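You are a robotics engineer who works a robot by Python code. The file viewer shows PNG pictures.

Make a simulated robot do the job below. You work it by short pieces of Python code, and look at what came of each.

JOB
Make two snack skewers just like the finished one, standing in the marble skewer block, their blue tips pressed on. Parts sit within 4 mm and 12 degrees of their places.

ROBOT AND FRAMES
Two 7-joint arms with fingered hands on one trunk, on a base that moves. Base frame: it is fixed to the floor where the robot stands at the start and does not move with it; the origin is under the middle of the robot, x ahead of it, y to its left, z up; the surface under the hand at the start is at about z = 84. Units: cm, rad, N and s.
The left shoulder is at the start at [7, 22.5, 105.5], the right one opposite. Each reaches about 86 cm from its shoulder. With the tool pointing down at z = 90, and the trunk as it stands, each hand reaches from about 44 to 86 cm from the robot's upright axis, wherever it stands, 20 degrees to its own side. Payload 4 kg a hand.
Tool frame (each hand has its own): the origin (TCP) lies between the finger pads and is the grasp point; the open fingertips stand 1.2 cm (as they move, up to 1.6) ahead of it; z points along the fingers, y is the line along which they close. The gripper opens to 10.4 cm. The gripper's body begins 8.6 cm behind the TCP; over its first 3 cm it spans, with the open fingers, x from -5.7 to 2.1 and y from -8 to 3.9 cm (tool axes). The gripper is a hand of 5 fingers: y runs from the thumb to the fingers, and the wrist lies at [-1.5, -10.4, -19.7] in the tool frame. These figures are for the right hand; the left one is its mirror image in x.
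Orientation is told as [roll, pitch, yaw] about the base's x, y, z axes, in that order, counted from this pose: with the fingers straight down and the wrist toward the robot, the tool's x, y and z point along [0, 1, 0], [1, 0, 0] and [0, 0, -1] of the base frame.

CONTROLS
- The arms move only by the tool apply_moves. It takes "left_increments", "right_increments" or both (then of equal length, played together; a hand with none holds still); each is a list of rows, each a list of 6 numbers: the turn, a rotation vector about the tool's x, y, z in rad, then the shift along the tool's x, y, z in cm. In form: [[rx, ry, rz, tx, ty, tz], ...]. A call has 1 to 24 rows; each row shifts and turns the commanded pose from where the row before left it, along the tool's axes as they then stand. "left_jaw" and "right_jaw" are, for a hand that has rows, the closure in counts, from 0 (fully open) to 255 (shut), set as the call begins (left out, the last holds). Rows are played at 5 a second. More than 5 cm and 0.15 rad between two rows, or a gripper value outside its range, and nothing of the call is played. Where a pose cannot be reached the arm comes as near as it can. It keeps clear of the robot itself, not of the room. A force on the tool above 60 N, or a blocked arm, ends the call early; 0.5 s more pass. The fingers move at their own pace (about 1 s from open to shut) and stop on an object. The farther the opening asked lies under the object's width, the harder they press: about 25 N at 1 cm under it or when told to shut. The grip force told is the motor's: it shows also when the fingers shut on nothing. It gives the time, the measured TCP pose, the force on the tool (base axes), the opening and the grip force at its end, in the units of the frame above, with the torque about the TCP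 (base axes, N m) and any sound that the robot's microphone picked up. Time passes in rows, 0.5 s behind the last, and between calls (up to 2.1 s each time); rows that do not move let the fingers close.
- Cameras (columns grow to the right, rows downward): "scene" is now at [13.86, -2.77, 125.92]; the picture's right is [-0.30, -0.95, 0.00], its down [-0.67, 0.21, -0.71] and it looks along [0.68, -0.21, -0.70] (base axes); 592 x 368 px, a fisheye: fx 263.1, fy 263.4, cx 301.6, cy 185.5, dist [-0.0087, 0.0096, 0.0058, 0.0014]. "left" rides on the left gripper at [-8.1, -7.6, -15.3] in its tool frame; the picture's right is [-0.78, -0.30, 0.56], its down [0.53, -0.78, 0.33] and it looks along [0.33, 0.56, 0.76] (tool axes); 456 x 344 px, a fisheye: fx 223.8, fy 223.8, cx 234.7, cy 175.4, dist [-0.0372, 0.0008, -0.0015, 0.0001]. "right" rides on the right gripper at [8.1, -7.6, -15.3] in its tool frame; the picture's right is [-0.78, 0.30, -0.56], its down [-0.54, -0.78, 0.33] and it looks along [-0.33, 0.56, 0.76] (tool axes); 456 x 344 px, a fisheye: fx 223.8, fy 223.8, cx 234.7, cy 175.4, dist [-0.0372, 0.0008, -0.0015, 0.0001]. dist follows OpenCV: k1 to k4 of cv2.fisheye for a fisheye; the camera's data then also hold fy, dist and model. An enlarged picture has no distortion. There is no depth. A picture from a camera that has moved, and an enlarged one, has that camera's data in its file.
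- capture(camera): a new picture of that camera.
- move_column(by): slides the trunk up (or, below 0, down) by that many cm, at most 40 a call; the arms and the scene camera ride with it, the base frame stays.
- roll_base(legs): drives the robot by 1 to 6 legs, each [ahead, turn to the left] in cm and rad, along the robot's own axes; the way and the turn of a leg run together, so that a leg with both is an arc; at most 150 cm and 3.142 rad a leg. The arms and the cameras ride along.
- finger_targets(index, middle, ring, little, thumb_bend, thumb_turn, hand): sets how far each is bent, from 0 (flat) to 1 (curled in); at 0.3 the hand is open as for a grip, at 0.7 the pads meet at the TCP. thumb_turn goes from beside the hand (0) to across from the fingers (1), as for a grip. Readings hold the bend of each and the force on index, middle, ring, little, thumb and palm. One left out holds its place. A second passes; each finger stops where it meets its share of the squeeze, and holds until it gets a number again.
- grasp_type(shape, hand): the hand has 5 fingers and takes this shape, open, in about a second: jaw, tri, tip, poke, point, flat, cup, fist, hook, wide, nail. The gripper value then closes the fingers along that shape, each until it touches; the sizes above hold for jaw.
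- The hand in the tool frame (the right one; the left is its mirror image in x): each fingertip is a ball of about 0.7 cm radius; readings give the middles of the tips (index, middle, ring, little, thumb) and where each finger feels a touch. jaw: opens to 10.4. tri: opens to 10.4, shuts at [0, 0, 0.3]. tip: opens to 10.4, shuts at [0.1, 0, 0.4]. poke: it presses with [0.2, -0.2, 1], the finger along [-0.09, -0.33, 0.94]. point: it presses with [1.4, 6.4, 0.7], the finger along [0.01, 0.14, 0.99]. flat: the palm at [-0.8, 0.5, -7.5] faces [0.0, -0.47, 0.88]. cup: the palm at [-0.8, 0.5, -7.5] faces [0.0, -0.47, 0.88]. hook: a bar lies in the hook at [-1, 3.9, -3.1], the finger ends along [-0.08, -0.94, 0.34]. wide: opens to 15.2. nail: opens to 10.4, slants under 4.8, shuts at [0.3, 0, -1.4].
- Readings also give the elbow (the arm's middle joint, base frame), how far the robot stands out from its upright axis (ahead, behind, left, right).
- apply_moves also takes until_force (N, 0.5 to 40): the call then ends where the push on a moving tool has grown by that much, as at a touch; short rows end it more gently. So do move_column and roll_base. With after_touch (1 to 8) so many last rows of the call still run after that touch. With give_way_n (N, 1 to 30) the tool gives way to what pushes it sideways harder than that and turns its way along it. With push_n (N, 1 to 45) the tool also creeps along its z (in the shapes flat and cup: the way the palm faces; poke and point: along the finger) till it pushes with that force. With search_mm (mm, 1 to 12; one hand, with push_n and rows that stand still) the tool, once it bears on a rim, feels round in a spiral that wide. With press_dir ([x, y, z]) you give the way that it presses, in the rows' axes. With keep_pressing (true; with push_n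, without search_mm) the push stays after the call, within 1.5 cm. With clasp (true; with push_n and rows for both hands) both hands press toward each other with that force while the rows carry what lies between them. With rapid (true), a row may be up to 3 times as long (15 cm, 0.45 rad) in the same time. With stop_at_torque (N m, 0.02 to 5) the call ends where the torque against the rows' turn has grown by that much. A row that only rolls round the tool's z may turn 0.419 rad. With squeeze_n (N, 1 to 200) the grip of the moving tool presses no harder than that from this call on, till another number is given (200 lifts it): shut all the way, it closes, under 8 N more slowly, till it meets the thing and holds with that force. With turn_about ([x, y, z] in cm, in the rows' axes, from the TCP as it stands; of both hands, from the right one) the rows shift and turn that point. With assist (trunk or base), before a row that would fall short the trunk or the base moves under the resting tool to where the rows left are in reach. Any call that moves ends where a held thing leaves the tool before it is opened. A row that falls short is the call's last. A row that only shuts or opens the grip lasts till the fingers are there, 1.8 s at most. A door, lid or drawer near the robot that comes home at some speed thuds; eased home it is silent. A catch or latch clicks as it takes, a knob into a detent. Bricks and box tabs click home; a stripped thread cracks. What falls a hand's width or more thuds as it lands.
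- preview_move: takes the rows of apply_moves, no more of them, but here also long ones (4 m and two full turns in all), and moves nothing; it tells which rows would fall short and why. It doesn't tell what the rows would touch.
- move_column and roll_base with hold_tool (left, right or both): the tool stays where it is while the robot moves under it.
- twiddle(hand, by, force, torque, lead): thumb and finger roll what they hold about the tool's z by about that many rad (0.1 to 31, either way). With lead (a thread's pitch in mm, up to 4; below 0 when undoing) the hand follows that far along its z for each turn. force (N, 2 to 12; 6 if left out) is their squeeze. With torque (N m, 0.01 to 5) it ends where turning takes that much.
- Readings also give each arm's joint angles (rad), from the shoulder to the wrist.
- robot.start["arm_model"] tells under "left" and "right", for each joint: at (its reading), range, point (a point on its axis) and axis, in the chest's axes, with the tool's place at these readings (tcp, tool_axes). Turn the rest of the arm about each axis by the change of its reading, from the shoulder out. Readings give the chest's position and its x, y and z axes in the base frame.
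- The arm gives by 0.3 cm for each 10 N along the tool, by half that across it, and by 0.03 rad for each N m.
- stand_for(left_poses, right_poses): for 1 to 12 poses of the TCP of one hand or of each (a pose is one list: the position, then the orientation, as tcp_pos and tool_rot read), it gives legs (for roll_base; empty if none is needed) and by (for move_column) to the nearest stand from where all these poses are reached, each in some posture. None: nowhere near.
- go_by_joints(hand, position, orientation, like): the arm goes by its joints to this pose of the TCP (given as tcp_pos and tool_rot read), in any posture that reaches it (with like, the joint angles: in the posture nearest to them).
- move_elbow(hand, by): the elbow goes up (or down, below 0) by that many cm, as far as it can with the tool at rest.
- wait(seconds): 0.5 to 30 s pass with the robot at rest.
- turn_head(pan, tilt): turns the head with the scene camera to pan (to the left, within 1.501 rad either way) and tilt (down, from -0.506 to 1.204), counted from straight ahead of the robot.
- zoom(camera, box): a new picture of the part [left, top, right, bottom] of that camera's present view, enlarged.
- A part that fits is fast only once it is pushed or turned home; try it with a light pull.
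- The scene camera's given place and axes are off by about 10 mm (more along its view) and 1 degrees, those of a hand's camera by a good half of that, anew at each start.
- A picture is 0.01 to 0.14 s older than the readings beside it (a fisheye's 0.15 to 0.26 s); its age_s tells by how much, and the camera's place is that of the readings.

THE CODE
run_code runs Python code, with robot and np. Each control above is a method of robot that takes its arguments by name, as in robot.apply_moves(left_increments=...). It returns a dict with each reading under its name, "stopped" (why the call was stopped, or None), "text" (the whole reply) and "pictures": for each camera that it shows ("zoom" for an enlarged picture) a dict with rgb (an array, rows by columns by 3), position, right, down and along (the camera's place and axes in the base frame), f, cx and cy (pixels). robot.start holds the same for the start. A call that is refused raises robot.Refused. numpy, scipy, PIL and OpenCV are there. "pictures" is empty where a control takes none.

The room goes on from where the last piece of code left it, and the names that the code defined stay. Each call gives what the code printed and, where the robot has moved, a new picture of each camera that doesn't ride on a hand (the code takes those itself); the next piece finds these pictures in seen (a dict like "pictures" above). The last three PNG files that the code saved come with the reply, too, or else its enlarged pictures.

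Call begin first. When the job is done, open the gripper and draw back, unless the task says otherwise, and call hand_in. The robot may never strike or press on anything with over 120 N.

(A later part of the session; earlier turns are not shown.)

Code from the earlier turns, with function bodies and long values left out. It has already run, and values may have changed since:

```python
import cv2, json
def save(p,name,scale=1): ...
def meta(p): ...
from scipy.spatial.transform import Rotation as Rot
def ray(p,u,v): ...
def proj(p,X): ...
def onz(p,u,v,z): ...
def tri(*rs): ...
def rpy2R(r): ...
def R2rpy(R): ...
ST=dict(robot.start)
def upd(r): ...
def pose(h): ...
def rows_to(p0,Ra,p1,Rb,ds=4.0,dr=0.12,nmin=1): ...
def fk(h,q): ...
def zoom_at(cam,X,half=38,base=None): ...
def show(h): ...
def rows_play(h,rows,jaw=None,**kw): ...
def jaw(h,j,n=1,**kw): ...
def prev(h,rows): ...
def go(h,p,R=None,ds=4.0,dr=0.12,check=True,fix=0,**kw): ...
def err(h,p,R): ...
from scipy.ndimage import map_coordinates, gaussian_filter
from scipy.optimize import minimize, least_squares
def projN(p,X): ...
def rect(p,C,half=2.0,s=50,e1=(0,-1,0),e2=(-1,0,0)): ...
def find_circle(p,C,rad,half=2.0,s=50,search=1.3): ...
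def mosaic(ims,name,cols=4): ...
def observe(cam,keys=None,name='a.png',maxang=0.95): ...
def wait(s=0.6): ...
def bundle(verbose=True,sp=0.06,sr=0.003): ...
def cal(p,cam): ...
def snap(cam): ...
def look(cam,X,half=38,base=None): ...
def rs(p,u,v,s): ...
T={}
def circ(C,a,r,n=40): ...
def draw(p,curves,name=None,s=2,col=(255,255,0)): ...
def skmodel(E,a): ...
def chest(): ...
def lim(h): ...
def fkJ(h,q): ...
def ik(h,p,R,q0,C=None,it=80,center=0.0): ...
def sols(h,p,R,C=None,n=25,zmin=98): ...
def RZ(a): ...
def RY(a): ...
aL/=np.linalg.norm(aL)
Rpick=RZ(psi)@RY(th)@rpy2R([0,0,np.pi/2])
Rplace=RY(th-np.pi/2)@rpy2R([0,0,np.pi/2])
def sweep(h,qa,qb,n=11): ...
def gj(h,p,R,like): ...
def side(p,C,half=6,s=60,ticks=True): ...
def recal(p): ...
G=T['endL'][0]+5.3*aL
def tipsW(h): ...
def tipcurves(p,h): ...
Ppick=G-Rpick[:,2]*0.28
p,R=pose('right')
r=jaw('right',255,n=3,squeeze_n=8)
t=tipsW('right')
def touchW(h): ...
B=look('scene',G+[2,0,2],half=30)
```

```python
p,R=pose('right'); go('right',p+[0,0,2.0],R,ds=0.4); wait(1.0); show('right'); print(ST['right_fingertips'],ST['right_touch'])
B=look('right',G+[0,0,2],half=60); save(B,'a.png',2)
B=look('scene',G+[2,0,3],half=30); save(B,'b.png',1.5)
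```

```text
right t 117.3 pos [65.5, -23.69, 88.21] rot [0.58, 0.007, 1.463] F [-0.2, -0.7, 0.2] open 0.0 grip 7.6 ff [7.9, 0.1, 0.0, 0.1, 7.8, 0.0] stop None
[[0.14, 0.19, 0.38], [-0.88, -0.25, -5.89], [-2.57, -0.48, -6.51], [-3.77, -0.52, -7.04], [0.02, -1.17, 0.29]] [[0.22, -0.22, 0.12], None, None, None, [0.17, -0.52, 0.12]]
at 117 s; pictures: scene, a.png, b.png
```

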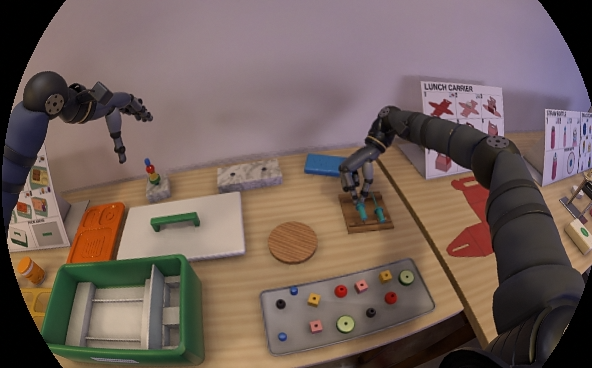

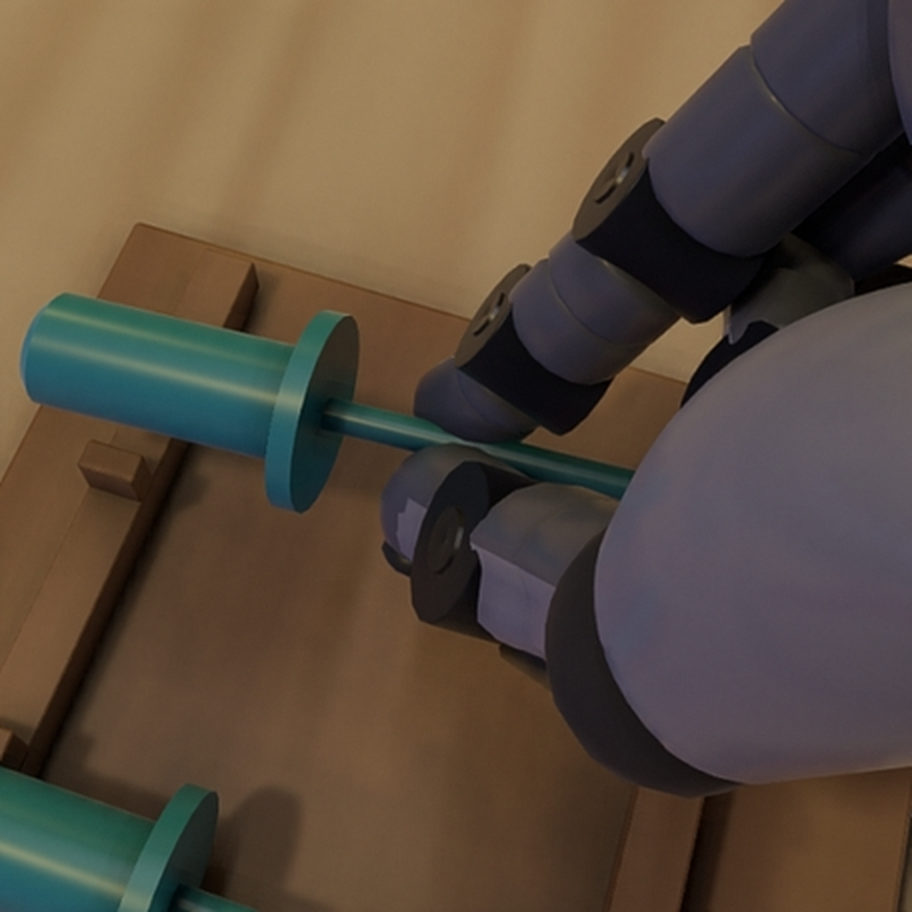

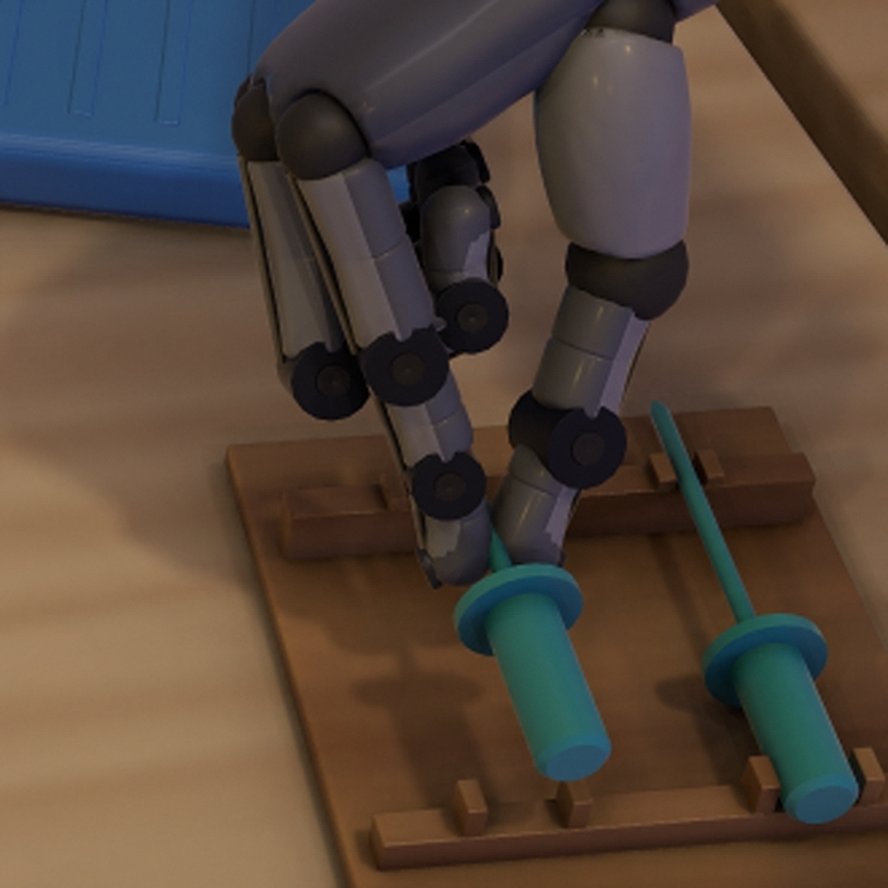

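```python
p,R=pose('right'); go('right',[66,-20,96],R,ds=1.5); show('right')
def simpath(h,wps,q=None,n=8,verbose=True):
    q=np.array(ST[h+'_joint angles']) if q is None else q; p0,Ra=pose(h); out=[]
    for p1,Rb in wps:
        rv=Rot.from_matrix(Ra.T@Rb).as_rotvec()
        for s in np.linspace(0,1,n+1)[1:]:
            q,e,pts,m=ik(h,p0+(np.array(p1)-p0)*s,Ra@Rot.from_rotvec(rv*s).as_matrix(),q)
            if verbose: print(q,round(e,3),'elb',pts[3],round(m,2))
        p0,Ra=np.array(p1,float),Rb
    return q
simpath('right',[([72,-6,99],Rplace)])
print(prev('right',rows_to(*pose('right'),[72,-6,99],Rplace,dr=0.08)))
```

```text
right t 119.4 pos [66.06, -20.09, 96.06] rot [0.58, 0.007, 1.463] F [-0.1, -0.1, -0.1] open 0.0 grip 8.2 ff [8.0, 0.1, 0.0, 0.0, 8.0, 0.0] stop None
[ 1.765  0.65  -1.92   1.137 -0.583  1.412  2.123] 0.0 elb [ 45.896 -41.053 118.019] 0.59
[ 1.82   0.701 -1.918  1.311 -0.676  1.217  2.115] 0.0 elb [ 44.671 -42.406 119.248] 0.65
[ 1.867  0.74  -1.927  1.471 -0.789  1.023  2.125] 0.0 elb [ 43.604 -43.432 120.206] 0.64
[ 1.912  0.765 -1.954  1.617 -0.929  0.826  2.161] 0.0 elb [ 42.773 -44.086 121.084] 0.61
[ 1.966  0.77  -2.016  1.747 -1.116  0.621  2.247] 0.001 elb [ 42.245 -44.232 122.212] 0.55
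[ 2.056  0.732 -2.151  1.857 -1.413  0.392  2.466] 0.0 elb [ 42.092 -43.38  124.396] 0.41
[ 2.012  0.726 -2.128  1.944 -2.098  0.348  2.991] 0.0 elb [ 42.665 -43.212 123.448] 0.01
[ 1.664  0.783 -1.761  2.001 -2.478  0.55   3.002] 0.001 elb [ 43.579 -44.459 115.334] 0.0
every row is in reach
right fingertips at the last pose, as now bent (base frame): [[72.3, -5.8, 98.6], [67.6, -6.1, 102.9], [68.0, -6.3, 104.6], [68.1, -6.5, 105.9], [72.4, -7.0, 98.8]]
at 119 s; pictures: scene
```

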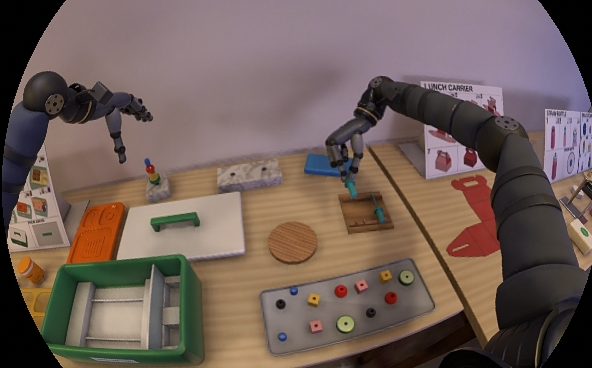

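```python
for yw in [-0.6,-0.3,0,0.3,0.6]:
    print('yaw',yw)
    for s_ in sols('right',[82.9,6.1,93],RZ(yw)@Rplace,n=14)[:3]: print('   ',*s_)
q0=np.array(ST['right_joint angles']); print(q0)
qb=ik('right',[76,-4,101],Rplace,[1.35,0.5,-1.5,1.6,0.7,-0.5,-0.4],center=0.2); print(qb[0],qb[1])
sweep('right',q0,qb[0])
```

```text
yaw -0.6
    [ 1.25   0.027 -1.365  1.249  0.175 -1.138  0.051] [ 50.36  -21.492 103.368] 0.43
    [ 1.779 -0.084 -2.177  1.248 -2.496  0.901 -2.471] [ 51.152 -18.177 119.035] 0.32
yaw -0.3
    [ 1.272  0.185 -1.397  1.366  0.359 -0.854 -0.145] [ 50.32  -26.706 104.059] 0.59
    [ 1.775  0.08  -2.152  1.366 -2.687  0.626 -2.541] [ 51.44  -23.521 119.02 ] 0.18
yaw 0
    [ 1.565  0.28  -1.828  1.36   0.652 -0.376 -0.11 ] [ 51.126 -29.815 112.696] 0.68
    [ 1.093  0.227 -1.089  1.36   0.712 -0.705 -0.856] [ 48.205 -28.263  99.237] 0.63
    [ 1.729  0.214 -2.092  1.36  -2.743  0.282 -2.757] [ 51.243 -27.876 117.548] 0.12
yaw 0.3
    [ 1.253  0.313 -1.295  1.23  -1.615  0.532  1.611] [ 49.438 -30.895 103.923] 0.71
    [ 1.043  0.208 -0.899  1.23   1.253 -0.771 -1.602] [ 47.669 -27.868  98.035] 0.61
    [ 1.689  0.267 -2.064  1.23  -0.164  0.152  0.754] [ 51.063 -29.561 116.249] 0.5
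yaw 0.6
    [ 1.272  0.247 -1.231  0.959 -1.075  0.819  0.913] [ 50.096 -28.806 104.482] 0.65
    [ 1.105  0.146 -0.809  0.96   1.64  -1.015 -2.156] [ 48.848 -25.943  99.856] 0.55
    [ 1.728  0.161 -2.285  0.96  -2.749 -0.648 -2.915] [ 51.493 -26.368 117.232] 0.09
[ 1.7    0.592 -1.927  0.948 -0.504  1.609  2.143]
[ 1.377  0.668 -1.335  1.832  0.881 -0.717 -0.562] 5.952931273169863e-06
0.0 tcp [ 66.074 -20.141  96.022] wrist [ 76.911 -31.736 111.794] elbow [ 47.164 -39.424 116.368]
0.1 tcp [ 68.677 -13.695  96.487] wrist [ 76.019 -29.224 110.824] elbow [ 47.128 -39.607 115.554]
0.2 tcp [71.366 -8.073 98.457] wrist [ 74.908 -26.814 110.156] elbow [ 47.064 -39.795 114.748]
0.3 tcp [ 74.098  -3.852 101.269] wrist [ 73.596 -24.54  109.777] elbow [ 46.972 -39.988 113.95 ]
0.4 tcp [ 76.742  -1.262 104.109] wrist [ 72.103 -22.433 109.667] elbow [ 46.854 -40.186 113.16 ]
0.5 tcp [ 79.059  -0.179 106.245] wrist [ 70.447 -20.521 109.8  ] elbow [ 46.708 -40.388 112.38 ]
0.6 tcp [ 80.734  -0.23  107.207] wrist [ 68.644 -18.824 110.148] elbow [ 46.535 -40.595 111.609]
0.7 tcp [ 81.436  -0.951 106.874] wrist [ 66.711 -17.361 110.678] elbow [ 46.336 -40.807 110.849]
0.8 tcp [ 80.919  -1.948 105.448] wrist [ 64.663 -16.141 111.355] elbow [ 46.111 -41.023 110.1  ]
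0.9 tcp [ 79.082  -2.984 103.336] wrist [ 62.514 -15.17  112.142] elbow [ 45.86  -41.244 109.362]
1.0 tcp [ 76.  -4. 101.] wrist [ 60.274 -14.449 113.003] elbow [ 45.584 -41.469 108.638]
at 119 s; pictures: none, as the robot has not moved
```

```python
Rpl=RZ(0.35)@Rplace
simpath('right',[([76,-4,99],Rpl)],n=6)
go('right',[76,-4,99],Rpl,ds=2,dr=0.07); wait(1.2); show('right'); print(ST['right_joint angles'],ST['right_elbow'],ST['right_fingertips'],ST['right_touch'])
p,R=pose('right')
B1=look('right',p+[0,0,-1.5],half=60); save(B1,'a.png',2)
B2=look('scene',p+[0,0,0],half=30); save(B2,'b.png',1.5)
B3=look('left',p+[0,0,0],half=45); save(B3,'c.png',2)
```

```text
[ 1.752  0.633 -1.894  1.118 -0.583  1.402  2.044] 0.0 elb [ 46.271 -40.554 117.774] 0.61
[ 1.782  0.673 -1.862  1.278 -0.671  1.189  1.949] 0.0 elb [ 45.404 -41.63  118.503] 0.7
[ 1.79   0.705 -1.835  1.42  -0.77   0.973  1.853] 0.0 elb [ 44.743 -42.488 118.617] 0.73
[ 1.774  0.726 -1.814  1.539 -0.879  0.755  1.753] 0.0 elb [ 44.409 -43.023 118.172] 0.75
[ 1.734  0.73  -1.798  1.623 -0.996  0.538  1.639] 0.0 elb [ 44.491 -43.13  117.169] 0.77
[ 1.661  0.716 -1.77   1.663 -1.107  0.335  1.492] 0.0 elb [ 45.    -42.737 115.372] 0.8
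right t 126.0 pos [76.06, -4.05, 99.02] rot [-0.999, 0.002, 1.911] F [-0.7, 0.2, -0.2] open 0.0 grip 8.0 ff [7.7, 0.0, 0.0, 0.0, 8.2, 0.0] stop None
[1.651, 0.717, -1.756, 1.665, -1.157, 0.337, 1.536] [44.98, -42.85, 115.09] [[0.21, 0.39, 0.4], [-0.88, -0.25, -5.89], [-2.54, -0.37, -6.47], [-3.77, -0.52, -7.04], [0.06, -1.02, 0.24]] [[0.27, -0.13, 0.04], None, None, None, [0.19, -0.41, 0.13]]
at 126 s; pictures: scene, a.png, b.png, c.png
```

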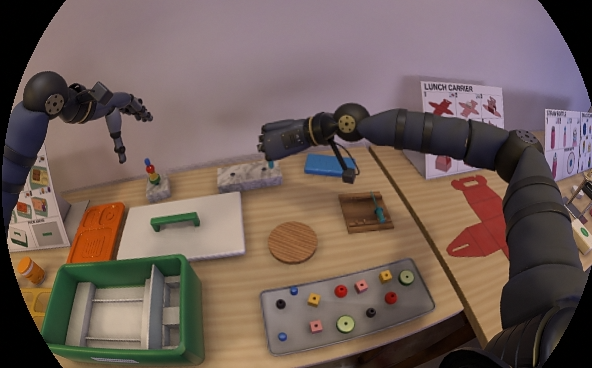

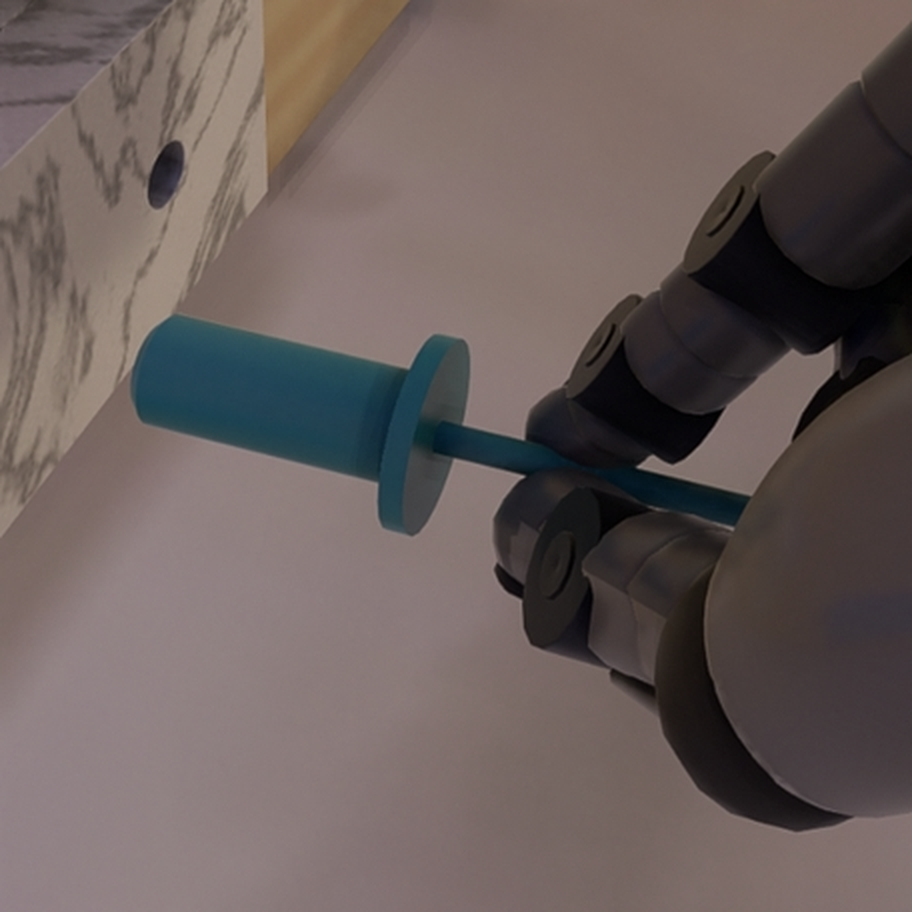

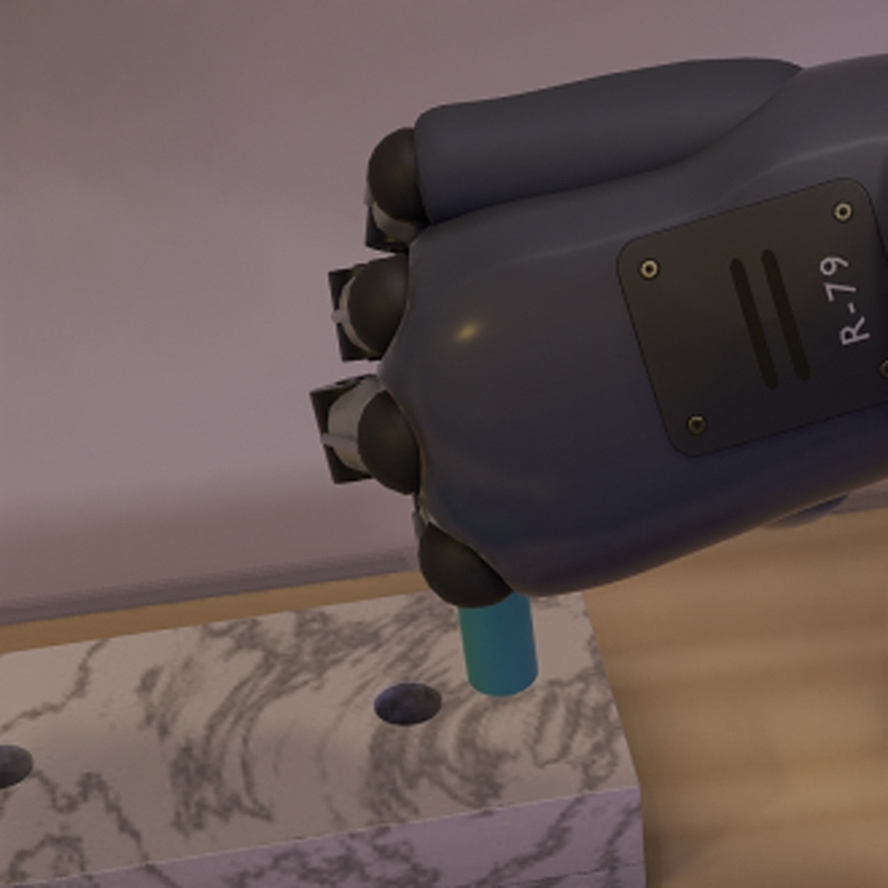

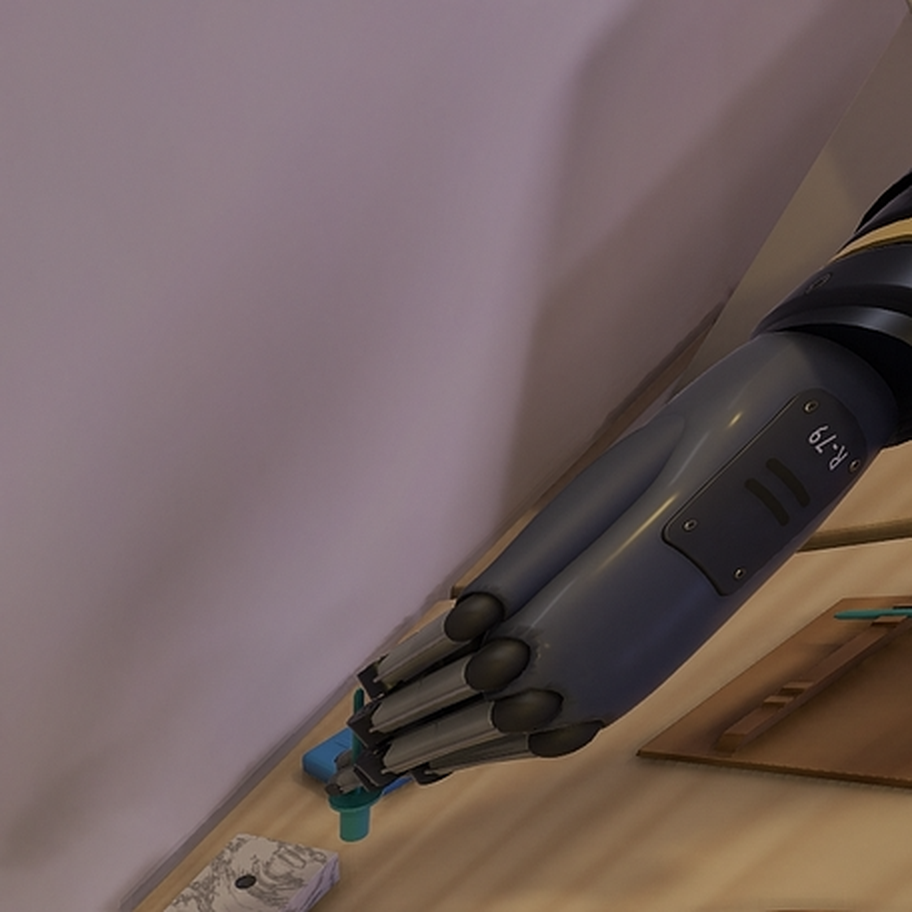

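```python
def camtool(h):
    p=snap(h); P,R=pose(h); return R.T@(p['position']-P),R.T@np.array([p['right'],p['down'],p['along']]).T,p
ctL,cRL,pL=camtool('left'); ctR,cRR,pR=camtool('right'); print(ctL,ctR)
def handpts(h):
    s=-1 if h=='left' else 1
    P=[[s*x,y,z] for x in(-5.8,2.4) for y in(-6.8,7.4) for z in(1.1,-12.9)]+[[s*-1.5,-10.4,-19.7],[s*8.1,-7.6,-15.3]]
    return np.array(P)
def observer(Cc,X,q0,uvs=((330,150),(370,120),(340,220),(300,80),(380,190),(260,50)),ymin=15,zmin=100):
    out=[]; d=np.array(X,float)-Cc; d/=np.linalg.norm(d)
    for uv in uvs:
        pc=dict(pL,position=np.zeros(3),right=cRL[:,0],down=cRL[:,1],along=cRL[:,2]); dt=ray(pc,*uv)[1]
        Ra=Rot.align_vectors([d],[dt])[0].as_matrix()
        for a in np.arange(0,2*np.pi,0.25):
            R=Rot.from_rotvec(d*a).as_matrix()@Ra; P=Cc-R@ctL; H=handpts('left')@R.T+P
            H2=H.copy(); H2[-2:,0]+=4; H2[-2:,2]-=4
            if H2[:,0].max()>86.5 or H2[:,2].min()<zmin or H[:,1].min()<ymin: continue
            q,e,pts,m=ik('left',P,R,q0,center=0.3,it=40)
            if e<3e-3 and pts[3][2]>102 and m>0.15: out.append((round(m,2),uv,P,R,q,H.min(0),H.max(0)))
    return sorted(out,key=lambda o:-o[0])
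for Cc in [(76,34,108),(72,32,106),(78,40,112)]:
    o=observer(np.array(Cc,float),[83,3,90],ST['left_joint angles']); print(Cc,len(o))
    for x in o[:4]: print('  ',x[0],x[1],x[2],R2rpy(x[3]),x[4],x[5],x[6])
```

```text
[ -8.35   -8.145 -16.164] [  7.65   -7.075 -15.266]
(76, 34, 108) 0
(72, 32, 106) 0
(78, 40, 112) 5
   0.5 (300, 80) [ 71.903  21.023 111.858] [ 2.318  1.134 -2.198] [ 1.098  0.842 -0.637  1.283  2.259 -1.507  2.371] [ 61.602  16.652 100.701] [ 77.832  42.676 120.136]
   0.37 (300, 80) [ 74.502  20.43  113.446] [ 2.022  0.974 -2.328] [ 1.188  0.833 -0.723  1.254  2.28  -1.43   2.629] [ 61.602  15.041 102.951] [ 79.562  41.658 122.274]
   0.25 (330, 150) [ 73.427  20.841 108.945] [ 1.41   0.92  -2.876] [ 1.426  0.851 -1.08   1.181  2.276 -1.576  2.749] [ 60.027  16.566 101.515] [ 79.539  40.061 120.025]
   0.25 (370, 120) [ 69.873  21.8   111.806] [ 1.642  0.877 -2.884] [ 1.405  0.849 -1.021  1.11   2.436 -1.754  2.627] [ 58.295  18.783 103.997] [ 77.647  42.583 120.784]
at 126 s; pictures: none, as the robot has not moved
```

```python
for Cc in [(62,28,110),(60,24,108),(64,30,114)]:
    o=observer(np.array(Cc,float),[83,3,90],ST['left_joint angles'],zmin=99.5); print(Cc,len(o))
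    for x in o[:5]: print('  ',x[0],x[1],x[2],R2rpy(x[3]),x[4],x[5],x[6])
print(ST['left_joint angles'])
```

```text
(62, 28, 110) 0
(60, 24, 108) 0
(64, 30, 114) 0
[1.436, 0.941, -0.939, 1.796, 1.199, -1.342, 0.473]
at 126 s; pictures: none, as the robot has not moved
```

```python
upd(robot.grasp_type(shape='fist',hand='left'))
def fistpts(): return np.array([[-x,y,z] for x in(-5.8,2.8) for y in(-5.2,4.1) for z in(-1.2,-12.9)]+[[1.5,-10.4,-19.7],[-8.1,-7.6,-15.3]])
def camL(P,R): return dict(pL,position=P+R@ctL,right=R@cRL[:,0],down=R@cRL[:,1],along=R@cRL[:,2])
out=[]
for rpy in [(r_,p_,y_) for r_ in(-0.6,-0.3,0,0.3) for p_ in(-0.3,-0.6,-0.9) for y_ in(-0.4,-0.7,-1.0)]:
    R=rpy2R(rpy)
    for P in [(76,22,105),(78,26,106),(74,20,104)]:
        P=np.array(P,float); c=camL(P,R); uv=proj(c,[83,6,89]); uv2=proj(c,[83,-3,89]); H=fistpts()@R.T+P; d=np.array([83,6,88])-c['position']
        if 255<uv[0]<380 and uv2[0]<400 and 50<uv[1]<260:
            q,e,pts,m=ik('left',P,R,ST['left_joint angles'],it=40)
            if e<3e-3 and m>0.2: out.append((np.degrees(np.arcsin(-d[2]/np.linalg.norm(d))).round(),np.degrees(np.arctan2(d[1],d[0])).round(),rpy,P,c['position'].round(),uv.round(),H.min(0).round(),H.max(0).round(),pts[3].round()))
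for o in sorted(out,key=lambda o:o[0])[:16]: print(*o)
```

```text
27.0 -35.0 (0.3, -0.9, -1.0) [ 74.  20. 104.] [ 55.  26. 106.] [342. 227.] [ 56.  16. 100.] [ 79.  36. 116.] [ 32.  50. 101.]
29.0 -44.0 (0, -0.9, -1.0) [ 74.  20. 104.] [ 57.  30. 108.] [310. 246.] [ 58.  17. 101.] [ 80.  39. 115.] [ 35.  48. 100.]
29.0 -26.0 (0.3, -0.9, -0.7) [ 74.  20. 104.] [ 54.  20. 106.] [366. 212.] [ 55.  16. 100.] [ 78.  31. 116.] [ 32.  51. 102.]
29.0 -40.0 (0.3, -0.9, -1.0) [ 76.  22. 105.] [ 57.  28. 107.] [358. 220.] [ 58.  18. 101.] [ 81.  38. 117.] [ 33.  50. 102.]
29.0 -47.0 (0.3, -0.9, -1.0) [ 78.  26. 106.] [ 59.  32. 108.] [378. 204.] [ 60.  22. 102.] [ 83.  42. 118.] [ 34.  50. 102.]
30.0 -62.0 (-0.3, -0.9, -1.0) [ 78.  26. 106.] [ 65.  40. 111.] [309. 249.] [ 66.  24. 102.] [ 85.  47. 117.] [ 43.  43. 103.]
30.0 -34.0 (0, -0.9, -0.7) [ 74.  20. 104.] [ 55.  25. 108.] [335. 234.] [ 56.  17. 101.] [ 79.  35. 115.] [ 32.  52. 105.]
30.0 -48.0 (0, -0.9, -1.0) [ 76.  22. 105.] [ 59.  32. 109.] [326. 241.] [ 60.  19. 102.] [ 82.  41. 116.] [ 36.  47. 100.]
30.0 -55.0 (0, -0.9, -1.0) [ 78.  26. 106.] [ 61.  36. 110.] [344. 229.] [ 62.  23. 103.] [ 84.  45. 117.] [ 38.  47. 101.]
31.0 -43.0 (-0.3, -0.9, -0.7) [ 74.  20. 104.] [ 57.  30. 109.] [302. 253.] [ 58.  18. 100.] [ 80.  39. 115.] [34. 48. 99.]
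31.0 -57.0 (-0.3, -0.9, -1.0) [ 76.  22. 105.] [ 63.  36. 110.] [291. 259.] [ 64.  20. 101.] [ 83.  43. 116.] [ 41.  44. 101.]
32.0 -34.0 (-0.3, -0.9, -0.4) [ 74.  20. 104.] [ 55.  24. 109.] [329. 247.] [ 56.  17. 100.] [ 79.  35. 115.] [ 32.  52. 106.]
32.0 -48.0 (-0.3, -0.9, -0.7) [ 76.  22. 105.] [ 59.  32. 110.] [318. 251.] [ 60.  20. 101.] [ 82.  41. 116.] [ 36.  47. 100.]
32.0 -54.0 (-0.3, -0.9, -0.7) [ 78.  26. 106.] [ 61.  36. 111.] [339. 243.] [ 62.  24. 102.] [ 84.  45. 117.] [ 37.  47. 101.]
32.0 -25.0 (0, -0.9, -0.4) [ 74.  20. 104.] [ 54.  19. 108.] [361. 226.] [ 54.  17. 101.] [ 78.  31. 115.] [ 32.  50. 102.]
32.0 -39.0 (0, -0.9, -0.7) [ 76.  22. 105.] [ 57.  27. 109.] [352. 231.] [ 58.  19. 102.] [ 81.  37. 116.] [ 33.  51. 104.]
at 128 s; pictures: scene
```

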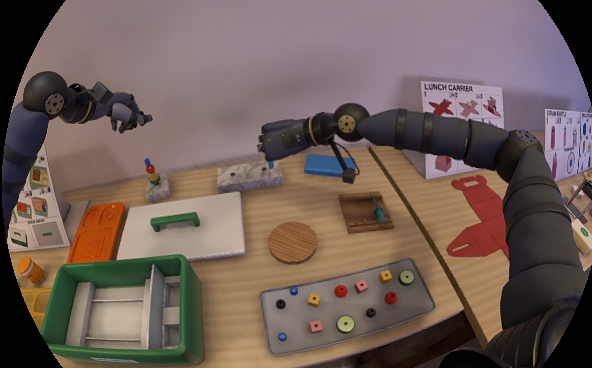

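```python
print(ST['left_elbow'])
r=upd(robot.move_elbow(hand='left',by=6)); print(ST['left_elbow'],ST['left_joint angles'])
OBSP=([77,24,106],rpy2R([0,-0.9,-1.0]))
simpath('left',[OBSP],n=3)
go('left',*OBSP,ds=2,dr=0.08); wait(1.2); show('left'); print(ST['left_elbow'],ST['left_joint angles'])
p,R=pose('right')
b=snap('left'); save(b,'a.png',2)
B3=look('left',p+[0,0,0],half=45); save(B3,'c.png',2)
```

```text
[39.51, 48.33, 111.82]
[38.67, 49.0, 114.41] [1.449, 0.983, -1.035, 1.826, 1.199, -1.257, 0.503]
[ 1.264  1.087 -0.966  1.795  1.391 -0.847  0.177] 0.0 elb [ 35.165  51.016 111.583] 0.72
[ 1.068  1.082 -0.866  1.645  1.934 -0.612 -0.522] 0.0 elb [ 34.173  50.995 108.606] 0.87
[ 0.878  0.893 -0.61   1.365  2.366 -0.841 -1.195] 0.0 elb [ 36.454  47.557 103.048] 0.5
left t 133.0 pos [77.04, 24.07, 105.84] rot [0.004, -0.902, -0.999] F [0.4, 0.3, 0.5] open 9.62 grip 0.1 ff [0.1, 0.0, 0.1, 0.1, 0.0, 0.1] stop None
[36.34, 47.05, 101.87] [0.834, 0.859, -0.52, 1.37, 2.285, -0.871, -1.157]
at 133 s; pictures: scene, a.png, c.png
```

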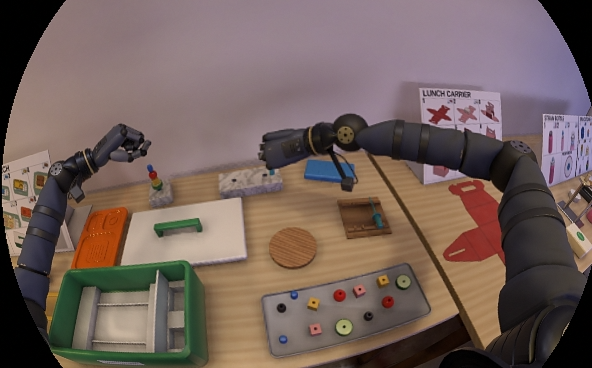

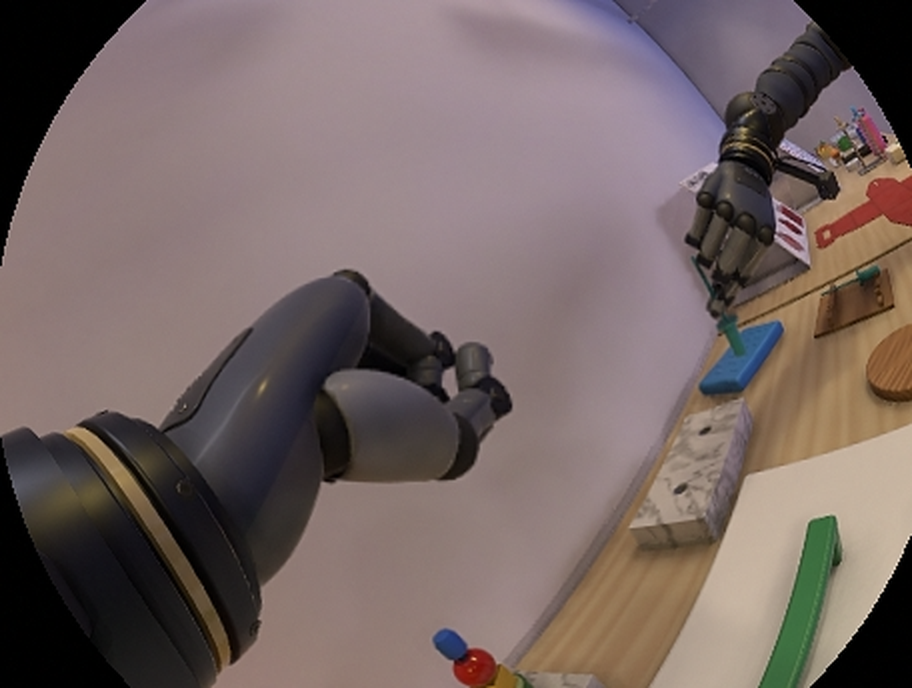

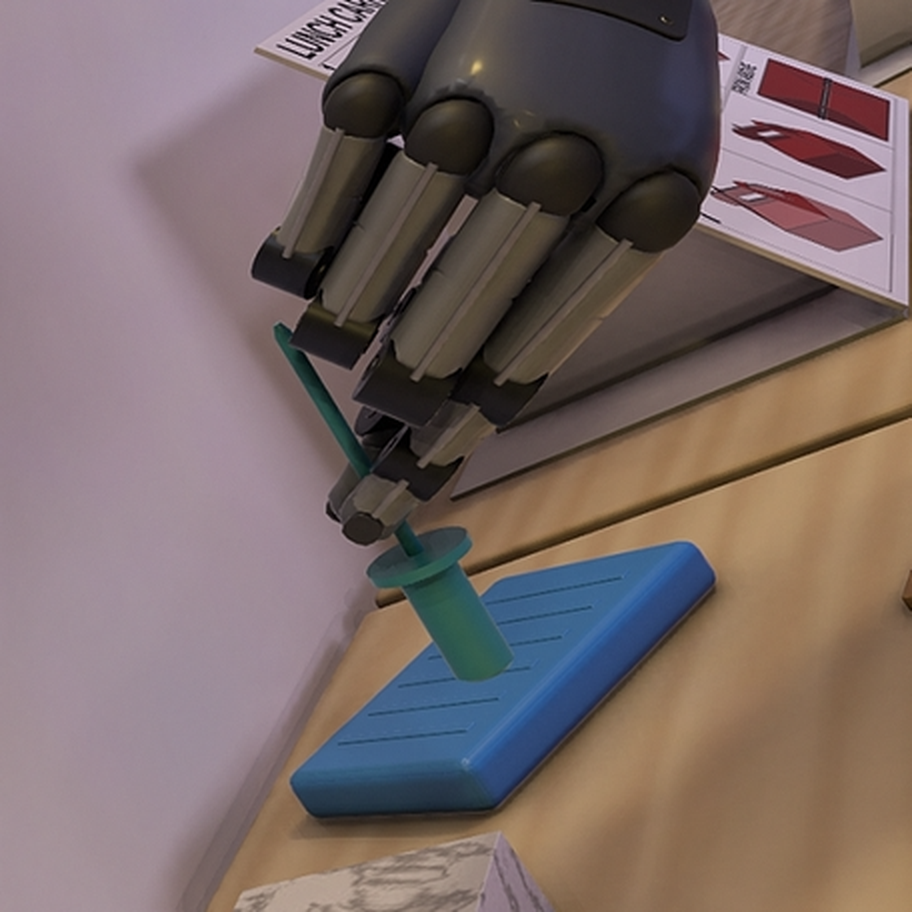

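```python
from matplotlib.path import Path as MPath
def make_sdf(prof):
    # prof: polyline (r,s) from axis to axis
    P=np.array(prof,float); rg=np.arange(0,6,0.01); sg=np.arange(P[:,1].min()-5,P[:,1].max()+5,0.01)
    Q=np.stack(np.meshgrid(rg,sg,indexing='ij'),-1); D=np.full(Q.shape[:2],1e9)
    for a,b in zip(P[:-1],P[1:]):
        t=np.clip(((Q-a)@(b-a))/((b-a)@(b-a)),0,1); D=np.minimum(D,np.linalg.norm(Q-a-t[...,None]*(b-a),axis=-1))
    M=np.zeros(D.shape,np.uint8); poly=np.vstack([P,[[-1,P[-1,1]],[-1,P[0,1]]]])
    cv2.fillPoly(M,[np.round(np.stack([(poly[:,1]-sg[0])/0.01,poly[:,0]/0.01],-1)).astype(np.int32)],1)
    return dict(D=np.where(M>0,-D,D),s0=sg[0],prof=P)
def raysN(p,uv):
    d=((uv[:,0]-p['cx'])/p['f'])[:,None]*p['right']+((uv[:,1]-p['cy'])/p['f'])[:,None]*p['down']+p['along']
    return d/np.linalg.norm(d,axis=1,keepdims=True)
def raydist(M,E,a,o,d,span=2.5,n=101):
    w=o-E; dp=d-(d@a)[:,None]*a; wp=w-(w@a)*a; t0=-(dp@wp)/np.maximum((dp*dp).sum(1),1e-6)
    s0=w@a+t0*(d@a); lo,hi=M['prof'][:,1].min(),M['prof'][:,1].max()
    t=t0[:,None]+np.linspace(-span,span,n); X=w+t[...,None]*d[:,None,:]; s=X@a; r=np.linalg.norm(X-s[...,None]*a,axis=-1)
    return map_coordinates(M['D'],[r/0.01,(s-M['s0'])/0.01],order=1,mode='nearest').min(1)
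def edges(score,thr,minarea=60,step=3,up=3):
    S=cv2.resize(score.astype(np.float32),None,fx=up,fy=up,interpolation=cv2.INTER_LINEAR)
    cs,_=cv2.findContours((S>thr).astype(np.uint8),cv2.RETR_EXTERNAL,cv2.CHAIN_APPROX_NONE)
    pts=[c[::step*up//2,0,:] for c in cs if cv2.contourArea(c)>minarea*up*up]
    if not pts: return np.zeros((0,2))
    uv=(np.vstack(pts)+0.5)/up-0.5; H,W=score.shape
    return uv[(uv[:,0]>2)&(uv[:,0]<W-3)&(uv[:,1]>2)&(uv[:,1]<H-3)]
def rgbf(p): return gaussian_filter(np.asarray(p['rgb']).astype(float),(0.6,0.6,0))
def teal(p):
    r,g,b=rgbf(p).transpose(2,0,1); return np.minimum((g-r)/(g+r+8)-0.17,(g/(b+1)-0.69)*2)
SKM=make_sdf([(0,0),(0.55,0),(0.7,0.15),(0.7,3.4),(1.2,3.4),(1.2,3.7),(0.2,3.7),(0.2,10.35),(0.08,10.7),(0,10.7)])
def fit_rev(M,views,scorefn,E0,a0,gate=0.6,fixa=False,sa=0.3,name=None,sE=3.0,ret_pts=False):
    E=np.array(E0,float);a=np.array(a0,float)/np.linalg.norm(a0); a00=a.copy(); e1=np.cross(a,[1,0.2,0.1] if abs(a[0])<.8 else [0,1,0]);e1/=np.linalg.norm(e1);e2=np.cross(a,e1)
    data=[]
    for p in views:
        uv=edges(scorefn(p),0); d=raysN(p,uv); k=np.abs(raydist(M,E,a,p['position'],d))<gate; data.append((p,uv[k],d[k]))
    def un(x): v=a00+x[3]*e1+x[4]*e2; return x[:3],v/np.linalg.norm(v)
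    def res(x): E_,a_=un(x); return np.concatenate([raydist(M,E_,a_,p['position'],d) for p,uv,d in data]+[x[3:]*0.02/(1e-4 if fixa else sa),(x[:3]-np.array(E0))*0.02/sE])
    x=np.r_[E,0,0]
    for fs in(0.15,0.05,0.02): x=least_squares(res,x,loss='cauchy',f_scale=fs,diff_step=None,x_scale=[1,1,1,.1,.1],jac=lambda x:np.stack([(res(x+dx)-res(x-dx))/(2*dx.sum()) for dx in np.diag([4e-3]*3+[1e-3]*2)],1),max_nfev=25).x
    E,a=un(x); ims=[]; q=[]
    for p,uv,d in data:
        rr=raydist(M,E,a,p['position'],d); ok=np.abs(rr)<0.04; q.append((int(ok.sum()),len(ok),round(float(np.median(np.abs(rr))),3)))
        im=draw(p,[circ(E+a*s,a,r) for r,s in M['prof'] if r>0.05],s=2)
        for (u,v),o in zip(uv,ok): cv2.circle(im,(int((u+.5)*2),int((v+.5)*2)),1,(0,255,0) if o else (255,0,0),-1)
        ims.append(cv2.resize(im,(700,700)))
    if name: mosaic(ims,name,len(ims))
    return E,a,q
p,R=pose('right')
B1=look('right',p+[0,0,-2],half=55); B3=look('left',p,half=40)
E,a,q=fit_rev(SKM,[B1,B3],teal,p+[0,0,-5.5],[0,0,1],gate=1.2,name='a.png'); print(E,a,q)
E,a,q=fit_rev(SKM,[B1,B3],teal,E,a,gate=0.2,name='a.png'); print(E,a,q, R.T@(E-p),R.T@a)
```

```text
Traceback (most recent call last):
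  File "code33", line 2, in <module>
    from matplotlib.path import Path as MPath
ModuleNotFoundError: No module named 'matplotlib'
at 133 s; pictures: none, as the robot has not moved
```

```python
def make_sdf(prof):
    P=np.array(prof,float); rg=np.arange(0,6,0.01); sg=np.arange(P[:,1].min()-5,P[:,1].max()+5,0.01)
    Q=np.stack(np.meshgrid(rg,sg,indexing='ij'),-1); D=np.full(Q.shape[:2],1e9)
    for a,b in zip(P[:-1],P[1:]):
        t=np.clip(((Q-a)@(b-a))/((b-a)@(b-a)),0,1); D=np.minimum(D,np.linalg.norm(Q-a-t[...,None]*(b-a),axis=-1))
    M=np.zeros(D.shape,np.uint8); poly=np.vstack([P,[[-1,P[-1,1]],[-1,P[0,1]]]])
    cv2.fillPoly(M,[np.round(np.stack([(poly[:,1]-sg[0])/0.01,poly[:,0]/0.01],-1)).astype(np.int32)],1)
    return dict(D=np.where(M>0,-D,D),s0=sg[0],prof=P)
def raysN(p,uv):
    d=((uv[:,0]-p['cx'])/p['f'])[:,None]*p['right']+((uv[:,1]-p['cy'])/p['f'])[:,None]*p['down']+p['along']
    return d/np.linalg.norm(d,axis=1,keepdims=True)
def raydist(M,E,a,o,d,span=2.5,n=126):
    w=o-E; dp=d-(d@a)[:,None]*a; wp=w-(w@a)*a; t0=-(dp@wp)/np.maximum((dp*dp).sum(1),1e-6)
    t=t0[:,None]+np.linspace(-span,span,n); X=w+t[...,None]*d[:,None,:]; s=X@a; r=np.linalg.norm(X-s[...,None]*a,axis=-1)
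    return map_coordinates(M['D'],[r/0.01,(s-M['s0'])/0.01],order=1,mode='nearest').min(1)
def edges(score,thr,minarea=60,step=3,up=3):
    S=cv2.resize(score.astype(np.float32),None,fx=up,fy=up,interpolation=cv2.INTER_LINEAR)
    cs,_=cv2.findContours((S>thr).astype(np.uint8),cv2.RETR_EXTERNAL,cv2.CHAIN_APPROX_NONE)
    pts=[c[::step*up//2,0,:] for c in cs if cv2.contourArea(c)>minarea*up*up]
    if not pts: return np.zeros((0,2))
    uv=(np.vstack(pts)+0.5)/up-0.5; H,W=score.shape
    return uv[(uv[:,0]>2)&(uv[:,0]<W-3)&(uv[:,1]>2)&(uv[:,1]<H-3)]
def rgbf(p): return gaussian_filter(np.asarray(p['rgb']).astype(float),(0.6,0.6,0))
def teal(p):
    r,g,b=rgbf(p).transpose(2,0,1); return np.minimum((g-r)/(g+r+8)-0.17,(g/(b+1)-0.69)*2)
SKM=make_sdf([(0,0),(0.55,0),(0.7,0.15),(0.7,3.4),(1.2,3.4),(1.2,3.7),(0.2,3.7),(0.2,10.35),(0.08,10.7),(0,10.7)])
def fit_rev(M,views,scorefn,E0,a0,gate=0.6,fixa=False,sa=0.3,name=None,sE=3.0):
    E=np.array(E0,float);a=np.array(a0,float)/np.linalg.norm(a0); a00=a.copy(); e1=np.cross(a,[1,0.2,0.1] if abs(a[0])<.8 else [0,1,0]);e1/=np.linalg.norm(e1);e2=np.cross(a,e1)
    data=[]
    for p in views:
        uv=edges(scorefn(p),0); d=raysN(p,uv); k=np.abs(raydist(M,E,a,p['position'],d))<gate; data.append((p,uv[k],d[k]))
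    def un(x): v=a00+(0 if fixa else 1)*(x[3]*e1+x[4]*e2); return x[:3],v/np.linalg.norm(v)
    def res(x): E_,a_=un(x); return np.concatenate([raydist(M,E_,a_,p['position'],d) for p,uv,d in data]+[x[3:]*0.02/sa,(x[:3]-np.array(E0))*0.02/sE])
    x=np.r_[E,0,0]
    for fs in(0.15,0.05,0.02): x=least_squares(res,x,loss='cauchy',f_scale=fs,x_scale=[1,1,1,.1,.1],jac=lambda x:np.stack([(res(x+dx)-res(x-dx))/(2*dx.sum()) for dx in np.diag([4e-3]*3+[1e-3]*2)],1),max_nfev=25).x
    E,a=un(x); ims=[]; q=[]
    for p,uv,d in data:
        rr=raydist(M,E,a,p['position'],d); ok=np.abs(rr)<0.04; q.append((int(ok.sum()),len(ok),round(float(np.median(np.abs(rr))),3)))
        im=draw(p,[circ(E+a*s,a,r) for r,s in M['prof'] if r>0.05],s=2)
        for (u,v),o in zip(uv,ok): cv2.circle(im,(int((u+.5)*2),int((v+.5)*2)),1,(0,255,0) if o else (255,0,0),-1)
        ims.append(cv2.resize(im,(700,700),interpolation=cv2.INTER_AREA))
    if name: mosaic(ims,name,len(ims))
    return E,a,q
p,R=pose('right')
B1=look('right',p+[0,0,-2],half=55); B3=look('left',p,half=40)
E,a,q=fit_rev(SKM,[B1,B3],teal,p+[0,0,-5.5],[0,0,1],gate=1.2); print(E,a,q)
E,a,q=fit_rev(SKM,[B1,B3],teal,E,a,gate=0.2,name='a.png'); print(E,a,q, R.T@(E-p),R.T@a)
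```

```text
[76.178 -4.596 92.93 ] [-0.048  0.013  0.999] [(254, 689, 0.082), (99, 378, 0.095)]
[76.178 -4.597 92.931] [-0.048  0.014  0.999] [(256, 651, 0.07), (99, 296, 0.08)] [ 5.148 -0.556  3.236] [-0.818  0.027 -0.575]
at 133 s; pictures: a.png
```

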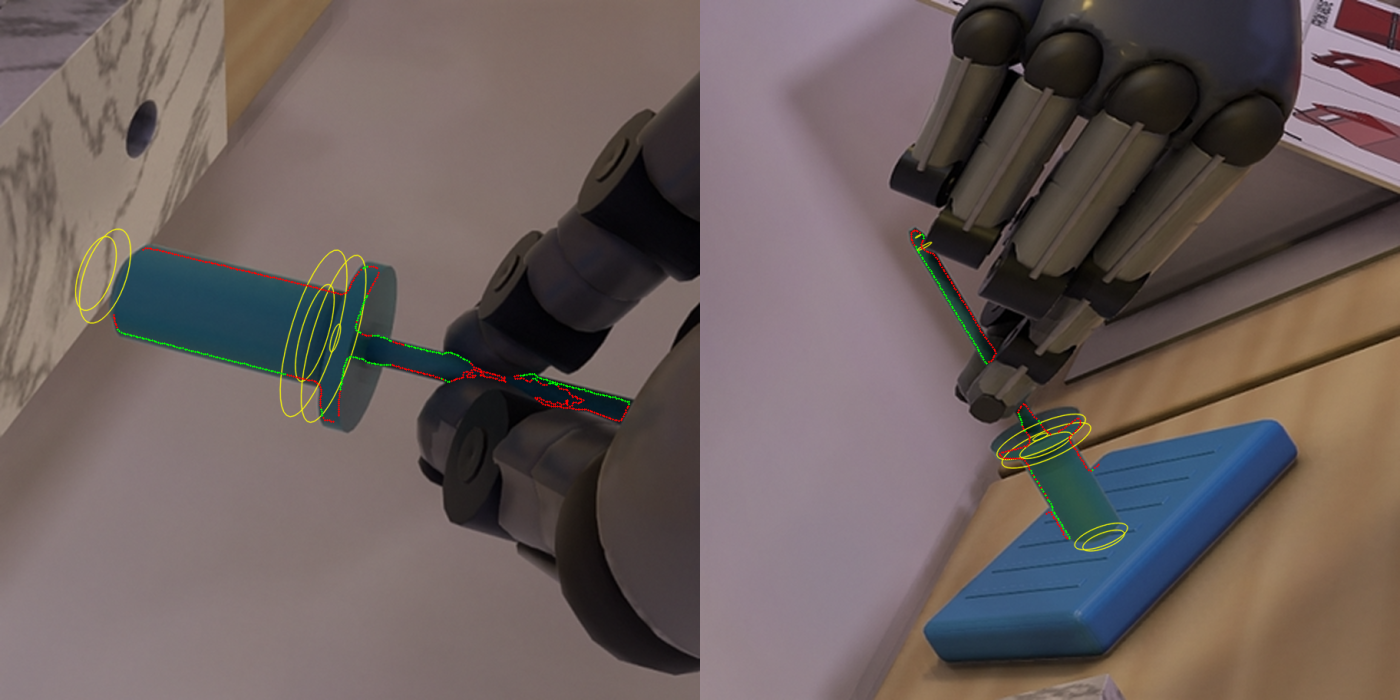

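```python
def sil(M,E,a,p,up=3,step=2.5):
    H,W=p['rgb'].shape[:2]; m=np.zeros((H*up,W*up),np.uint8); P=M['prof']
    cs=[(projN(p,circ(E+a*s,a,max(r,1e-3),48))+.5)*up-.5 for r,s in P]
    for c0,c1 in zip(cs[:-1],cs[1:]):
        cv2.fillConvexPoly(m,cv2.convexHull(np.round(np.vstack([c0,c1])*16).astype(np.int32)),1,cv2.LINE_8,4)
    cc,_=cv2.findContours(m,cv2.RETR_EXTERNAL,cv2.CHAIN_APPROX_NONE)
    if not cc: return np.zeros((0,2)),np.zeros((0,2))
    c=max(cc,key=len)[:,0,:].astype(float); t=np.roll(c,-5,0)-np.roll(c,5,0); t/=np.maximum(np.linalg.norm(t,axis=1,keepdims=True),1e-6)
    k=slice(None,None,int(step*up)); uv=(c[k]+.5)/up-.5; n=np.stack([t[k,1],-t[k,0]],-1)
    ok=(uv[:,0]>3)&(uv[:,0]<W-4)&(uv[:,1]>3)&(uv[:,1]<H-4); return uv[ok],n[ok]
def snap_edges(p,uv,n,w,inside=None,gmin=2.5):
    I=rgbf(p); ts=np.arange(-w-1,w+1.01,0.25); X=uv[:,None,:]+ts[None,:,None]*n[:,None,:]
    C=np.stack([map_coordinates(I[...,c],[X[...,1],X[...,0]],order=1,mode='nearest') for c in range(3)],-1)
    g=np.linalg.norm(C[:,8:]-C[:,:-8],axis=-1)/2; tt=ts[4:-4]; gs=g*np.exp(-0.5*(tt/(w*0.9))**2); k=gs.argmax(1); i=np.arange(len(uv))
    # centroid of the peak
    wgt=np.where((np.abs(tt[None]-tt[k][:,None])<=1.25),np.maximum(g-0.7*g[i,k][:,None],0),0); t=(wgt*tt).sum(1)/np.maximum(wgt.sum(1),1e-9)
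    ok=(g[i,k]>gmin)&(k>0)&(k<len(tt)-1); out=uv+t[:,None]*n
    if inside is not None:
        S=inside(p); a_=out+3*n; b_=out-3*n
        ok&=np.maximum(map_coordinates(S,[a_[:,1],a_[:,0]],order=1,mode='nearest'),map_coordinates(S,[b_[:,1],b_[:,0]],order=1,mode='nearest'))>0
    return out[ok]
def fit_rev(M,views,E0,a0,inside=None,ws=(0.5,0.25,0.12,0.08),fixa=False,sa=0.3,name=None,sE=3.0,smin=None,smax=None):
    E=np.array(E0,float);a00=np.array(a0,float)/np.linalg.norm(a0); a=a00.copy(); e1=np.cross(a,[1,0.2,0.1] if abs(a[0])<.8 else [0,1,0]);e1/=np.linalg.norm(e1);e2=np.cross(a,e1)
    def un(x): v=a00+(0 if fixa else 1)*(x[3]*e1+x[4]*e2); return x[:3],v/np.linalg.norm(v)
    x=np.r_[E,0,0]; sE=np.ones(3)*sE
    for w in ws:
        E,a=un(x); data=[]
        for p in views:
            sc=p['f']/((E-p['position'])@p['along']); uv,n=sil(M,E,a,p); uv=snap_edges(p,uv,n,max(2.5,w*sc),inside); d=raysN(p,uv)
            if smin is not None or smax is not None:
                wv=p['position']-E; dp=d-(d@a)[:,None]*a; s_=wv@a+(-(dp@(wv-(wv@a)*a))/(dp*dp).sum(1))*(d@a); k=(s_>(smin if smin is not None else -99))&(s_<(smax if smax is not None else 99)); uv,d=uv[k],d[k]
            data.append((p,uv,d))
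        def res(x): E_,a_=un(x); return np.concatenate([raydist(M,E_,a_,p['position'],d) for p,uv,d in data]+[x[3:]*0.02/sa,(x[:3]-np.array(E0))*0.02/sE])
        x=least_squares(res,x,loss='cauchy',f_scale=max(0.025,w/3),x_scale=[1,1,1,.1,.1],jac=lambda x:np.stack([(res(x+dx)-res(x-dx))/(2*dx.sum()) for dx in np.diag([4e-3]*3+[1e-3]*2)],1),max_nfev=15).x
    E,a=un(x); ims=[]; q=[]
    for p,uv,d in data:
        rr=raydist(M,E,a,p['position'],d); ok=np.abs(rr)<0.04; q.append((int(ok.sum()),len(ok),round(float(np.median(rr)),3) if len(rr) else None))
        im=draw(p,[circ(E+a*s,a,r) for r,s in M['prof'] if r>0.05],s=2)
        for (u,v),o in zip(uv,ok): cv2.circle(im,(int((u+.5)*2),int((v+.5)*2)),1,(0,255,0) if o else (255,0,0),-1)
        ims.append(cv2.resize(im,(700,700),interpolation=cv2.INTER_AREA))
    if name: mosaic(ims,name,len(ims))
    return E,a,q
def teal(p):
    r,g,b=rgbf(p).transpose(2,0,1); return np.minimum((g-r)/(g+r+8)-0.04,(g/(b+1)-0.69)*2)
E,a,q=fit_rev(SKM,[B1,B3],E+[0,0,0.5],a,teal,name='a.png'); print(E,a,q, R.T@(E-p),R.T@a)
```

```text
[76.244 -4.629 93.456] [-0.059  0.031  0.998] [(270, 288, -0.015), (110, 137, -0.012)] [ 4.679 -0.609  2.995] [-0.815  0.047 -0.578]
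at 133 s; pictures: a.png
```

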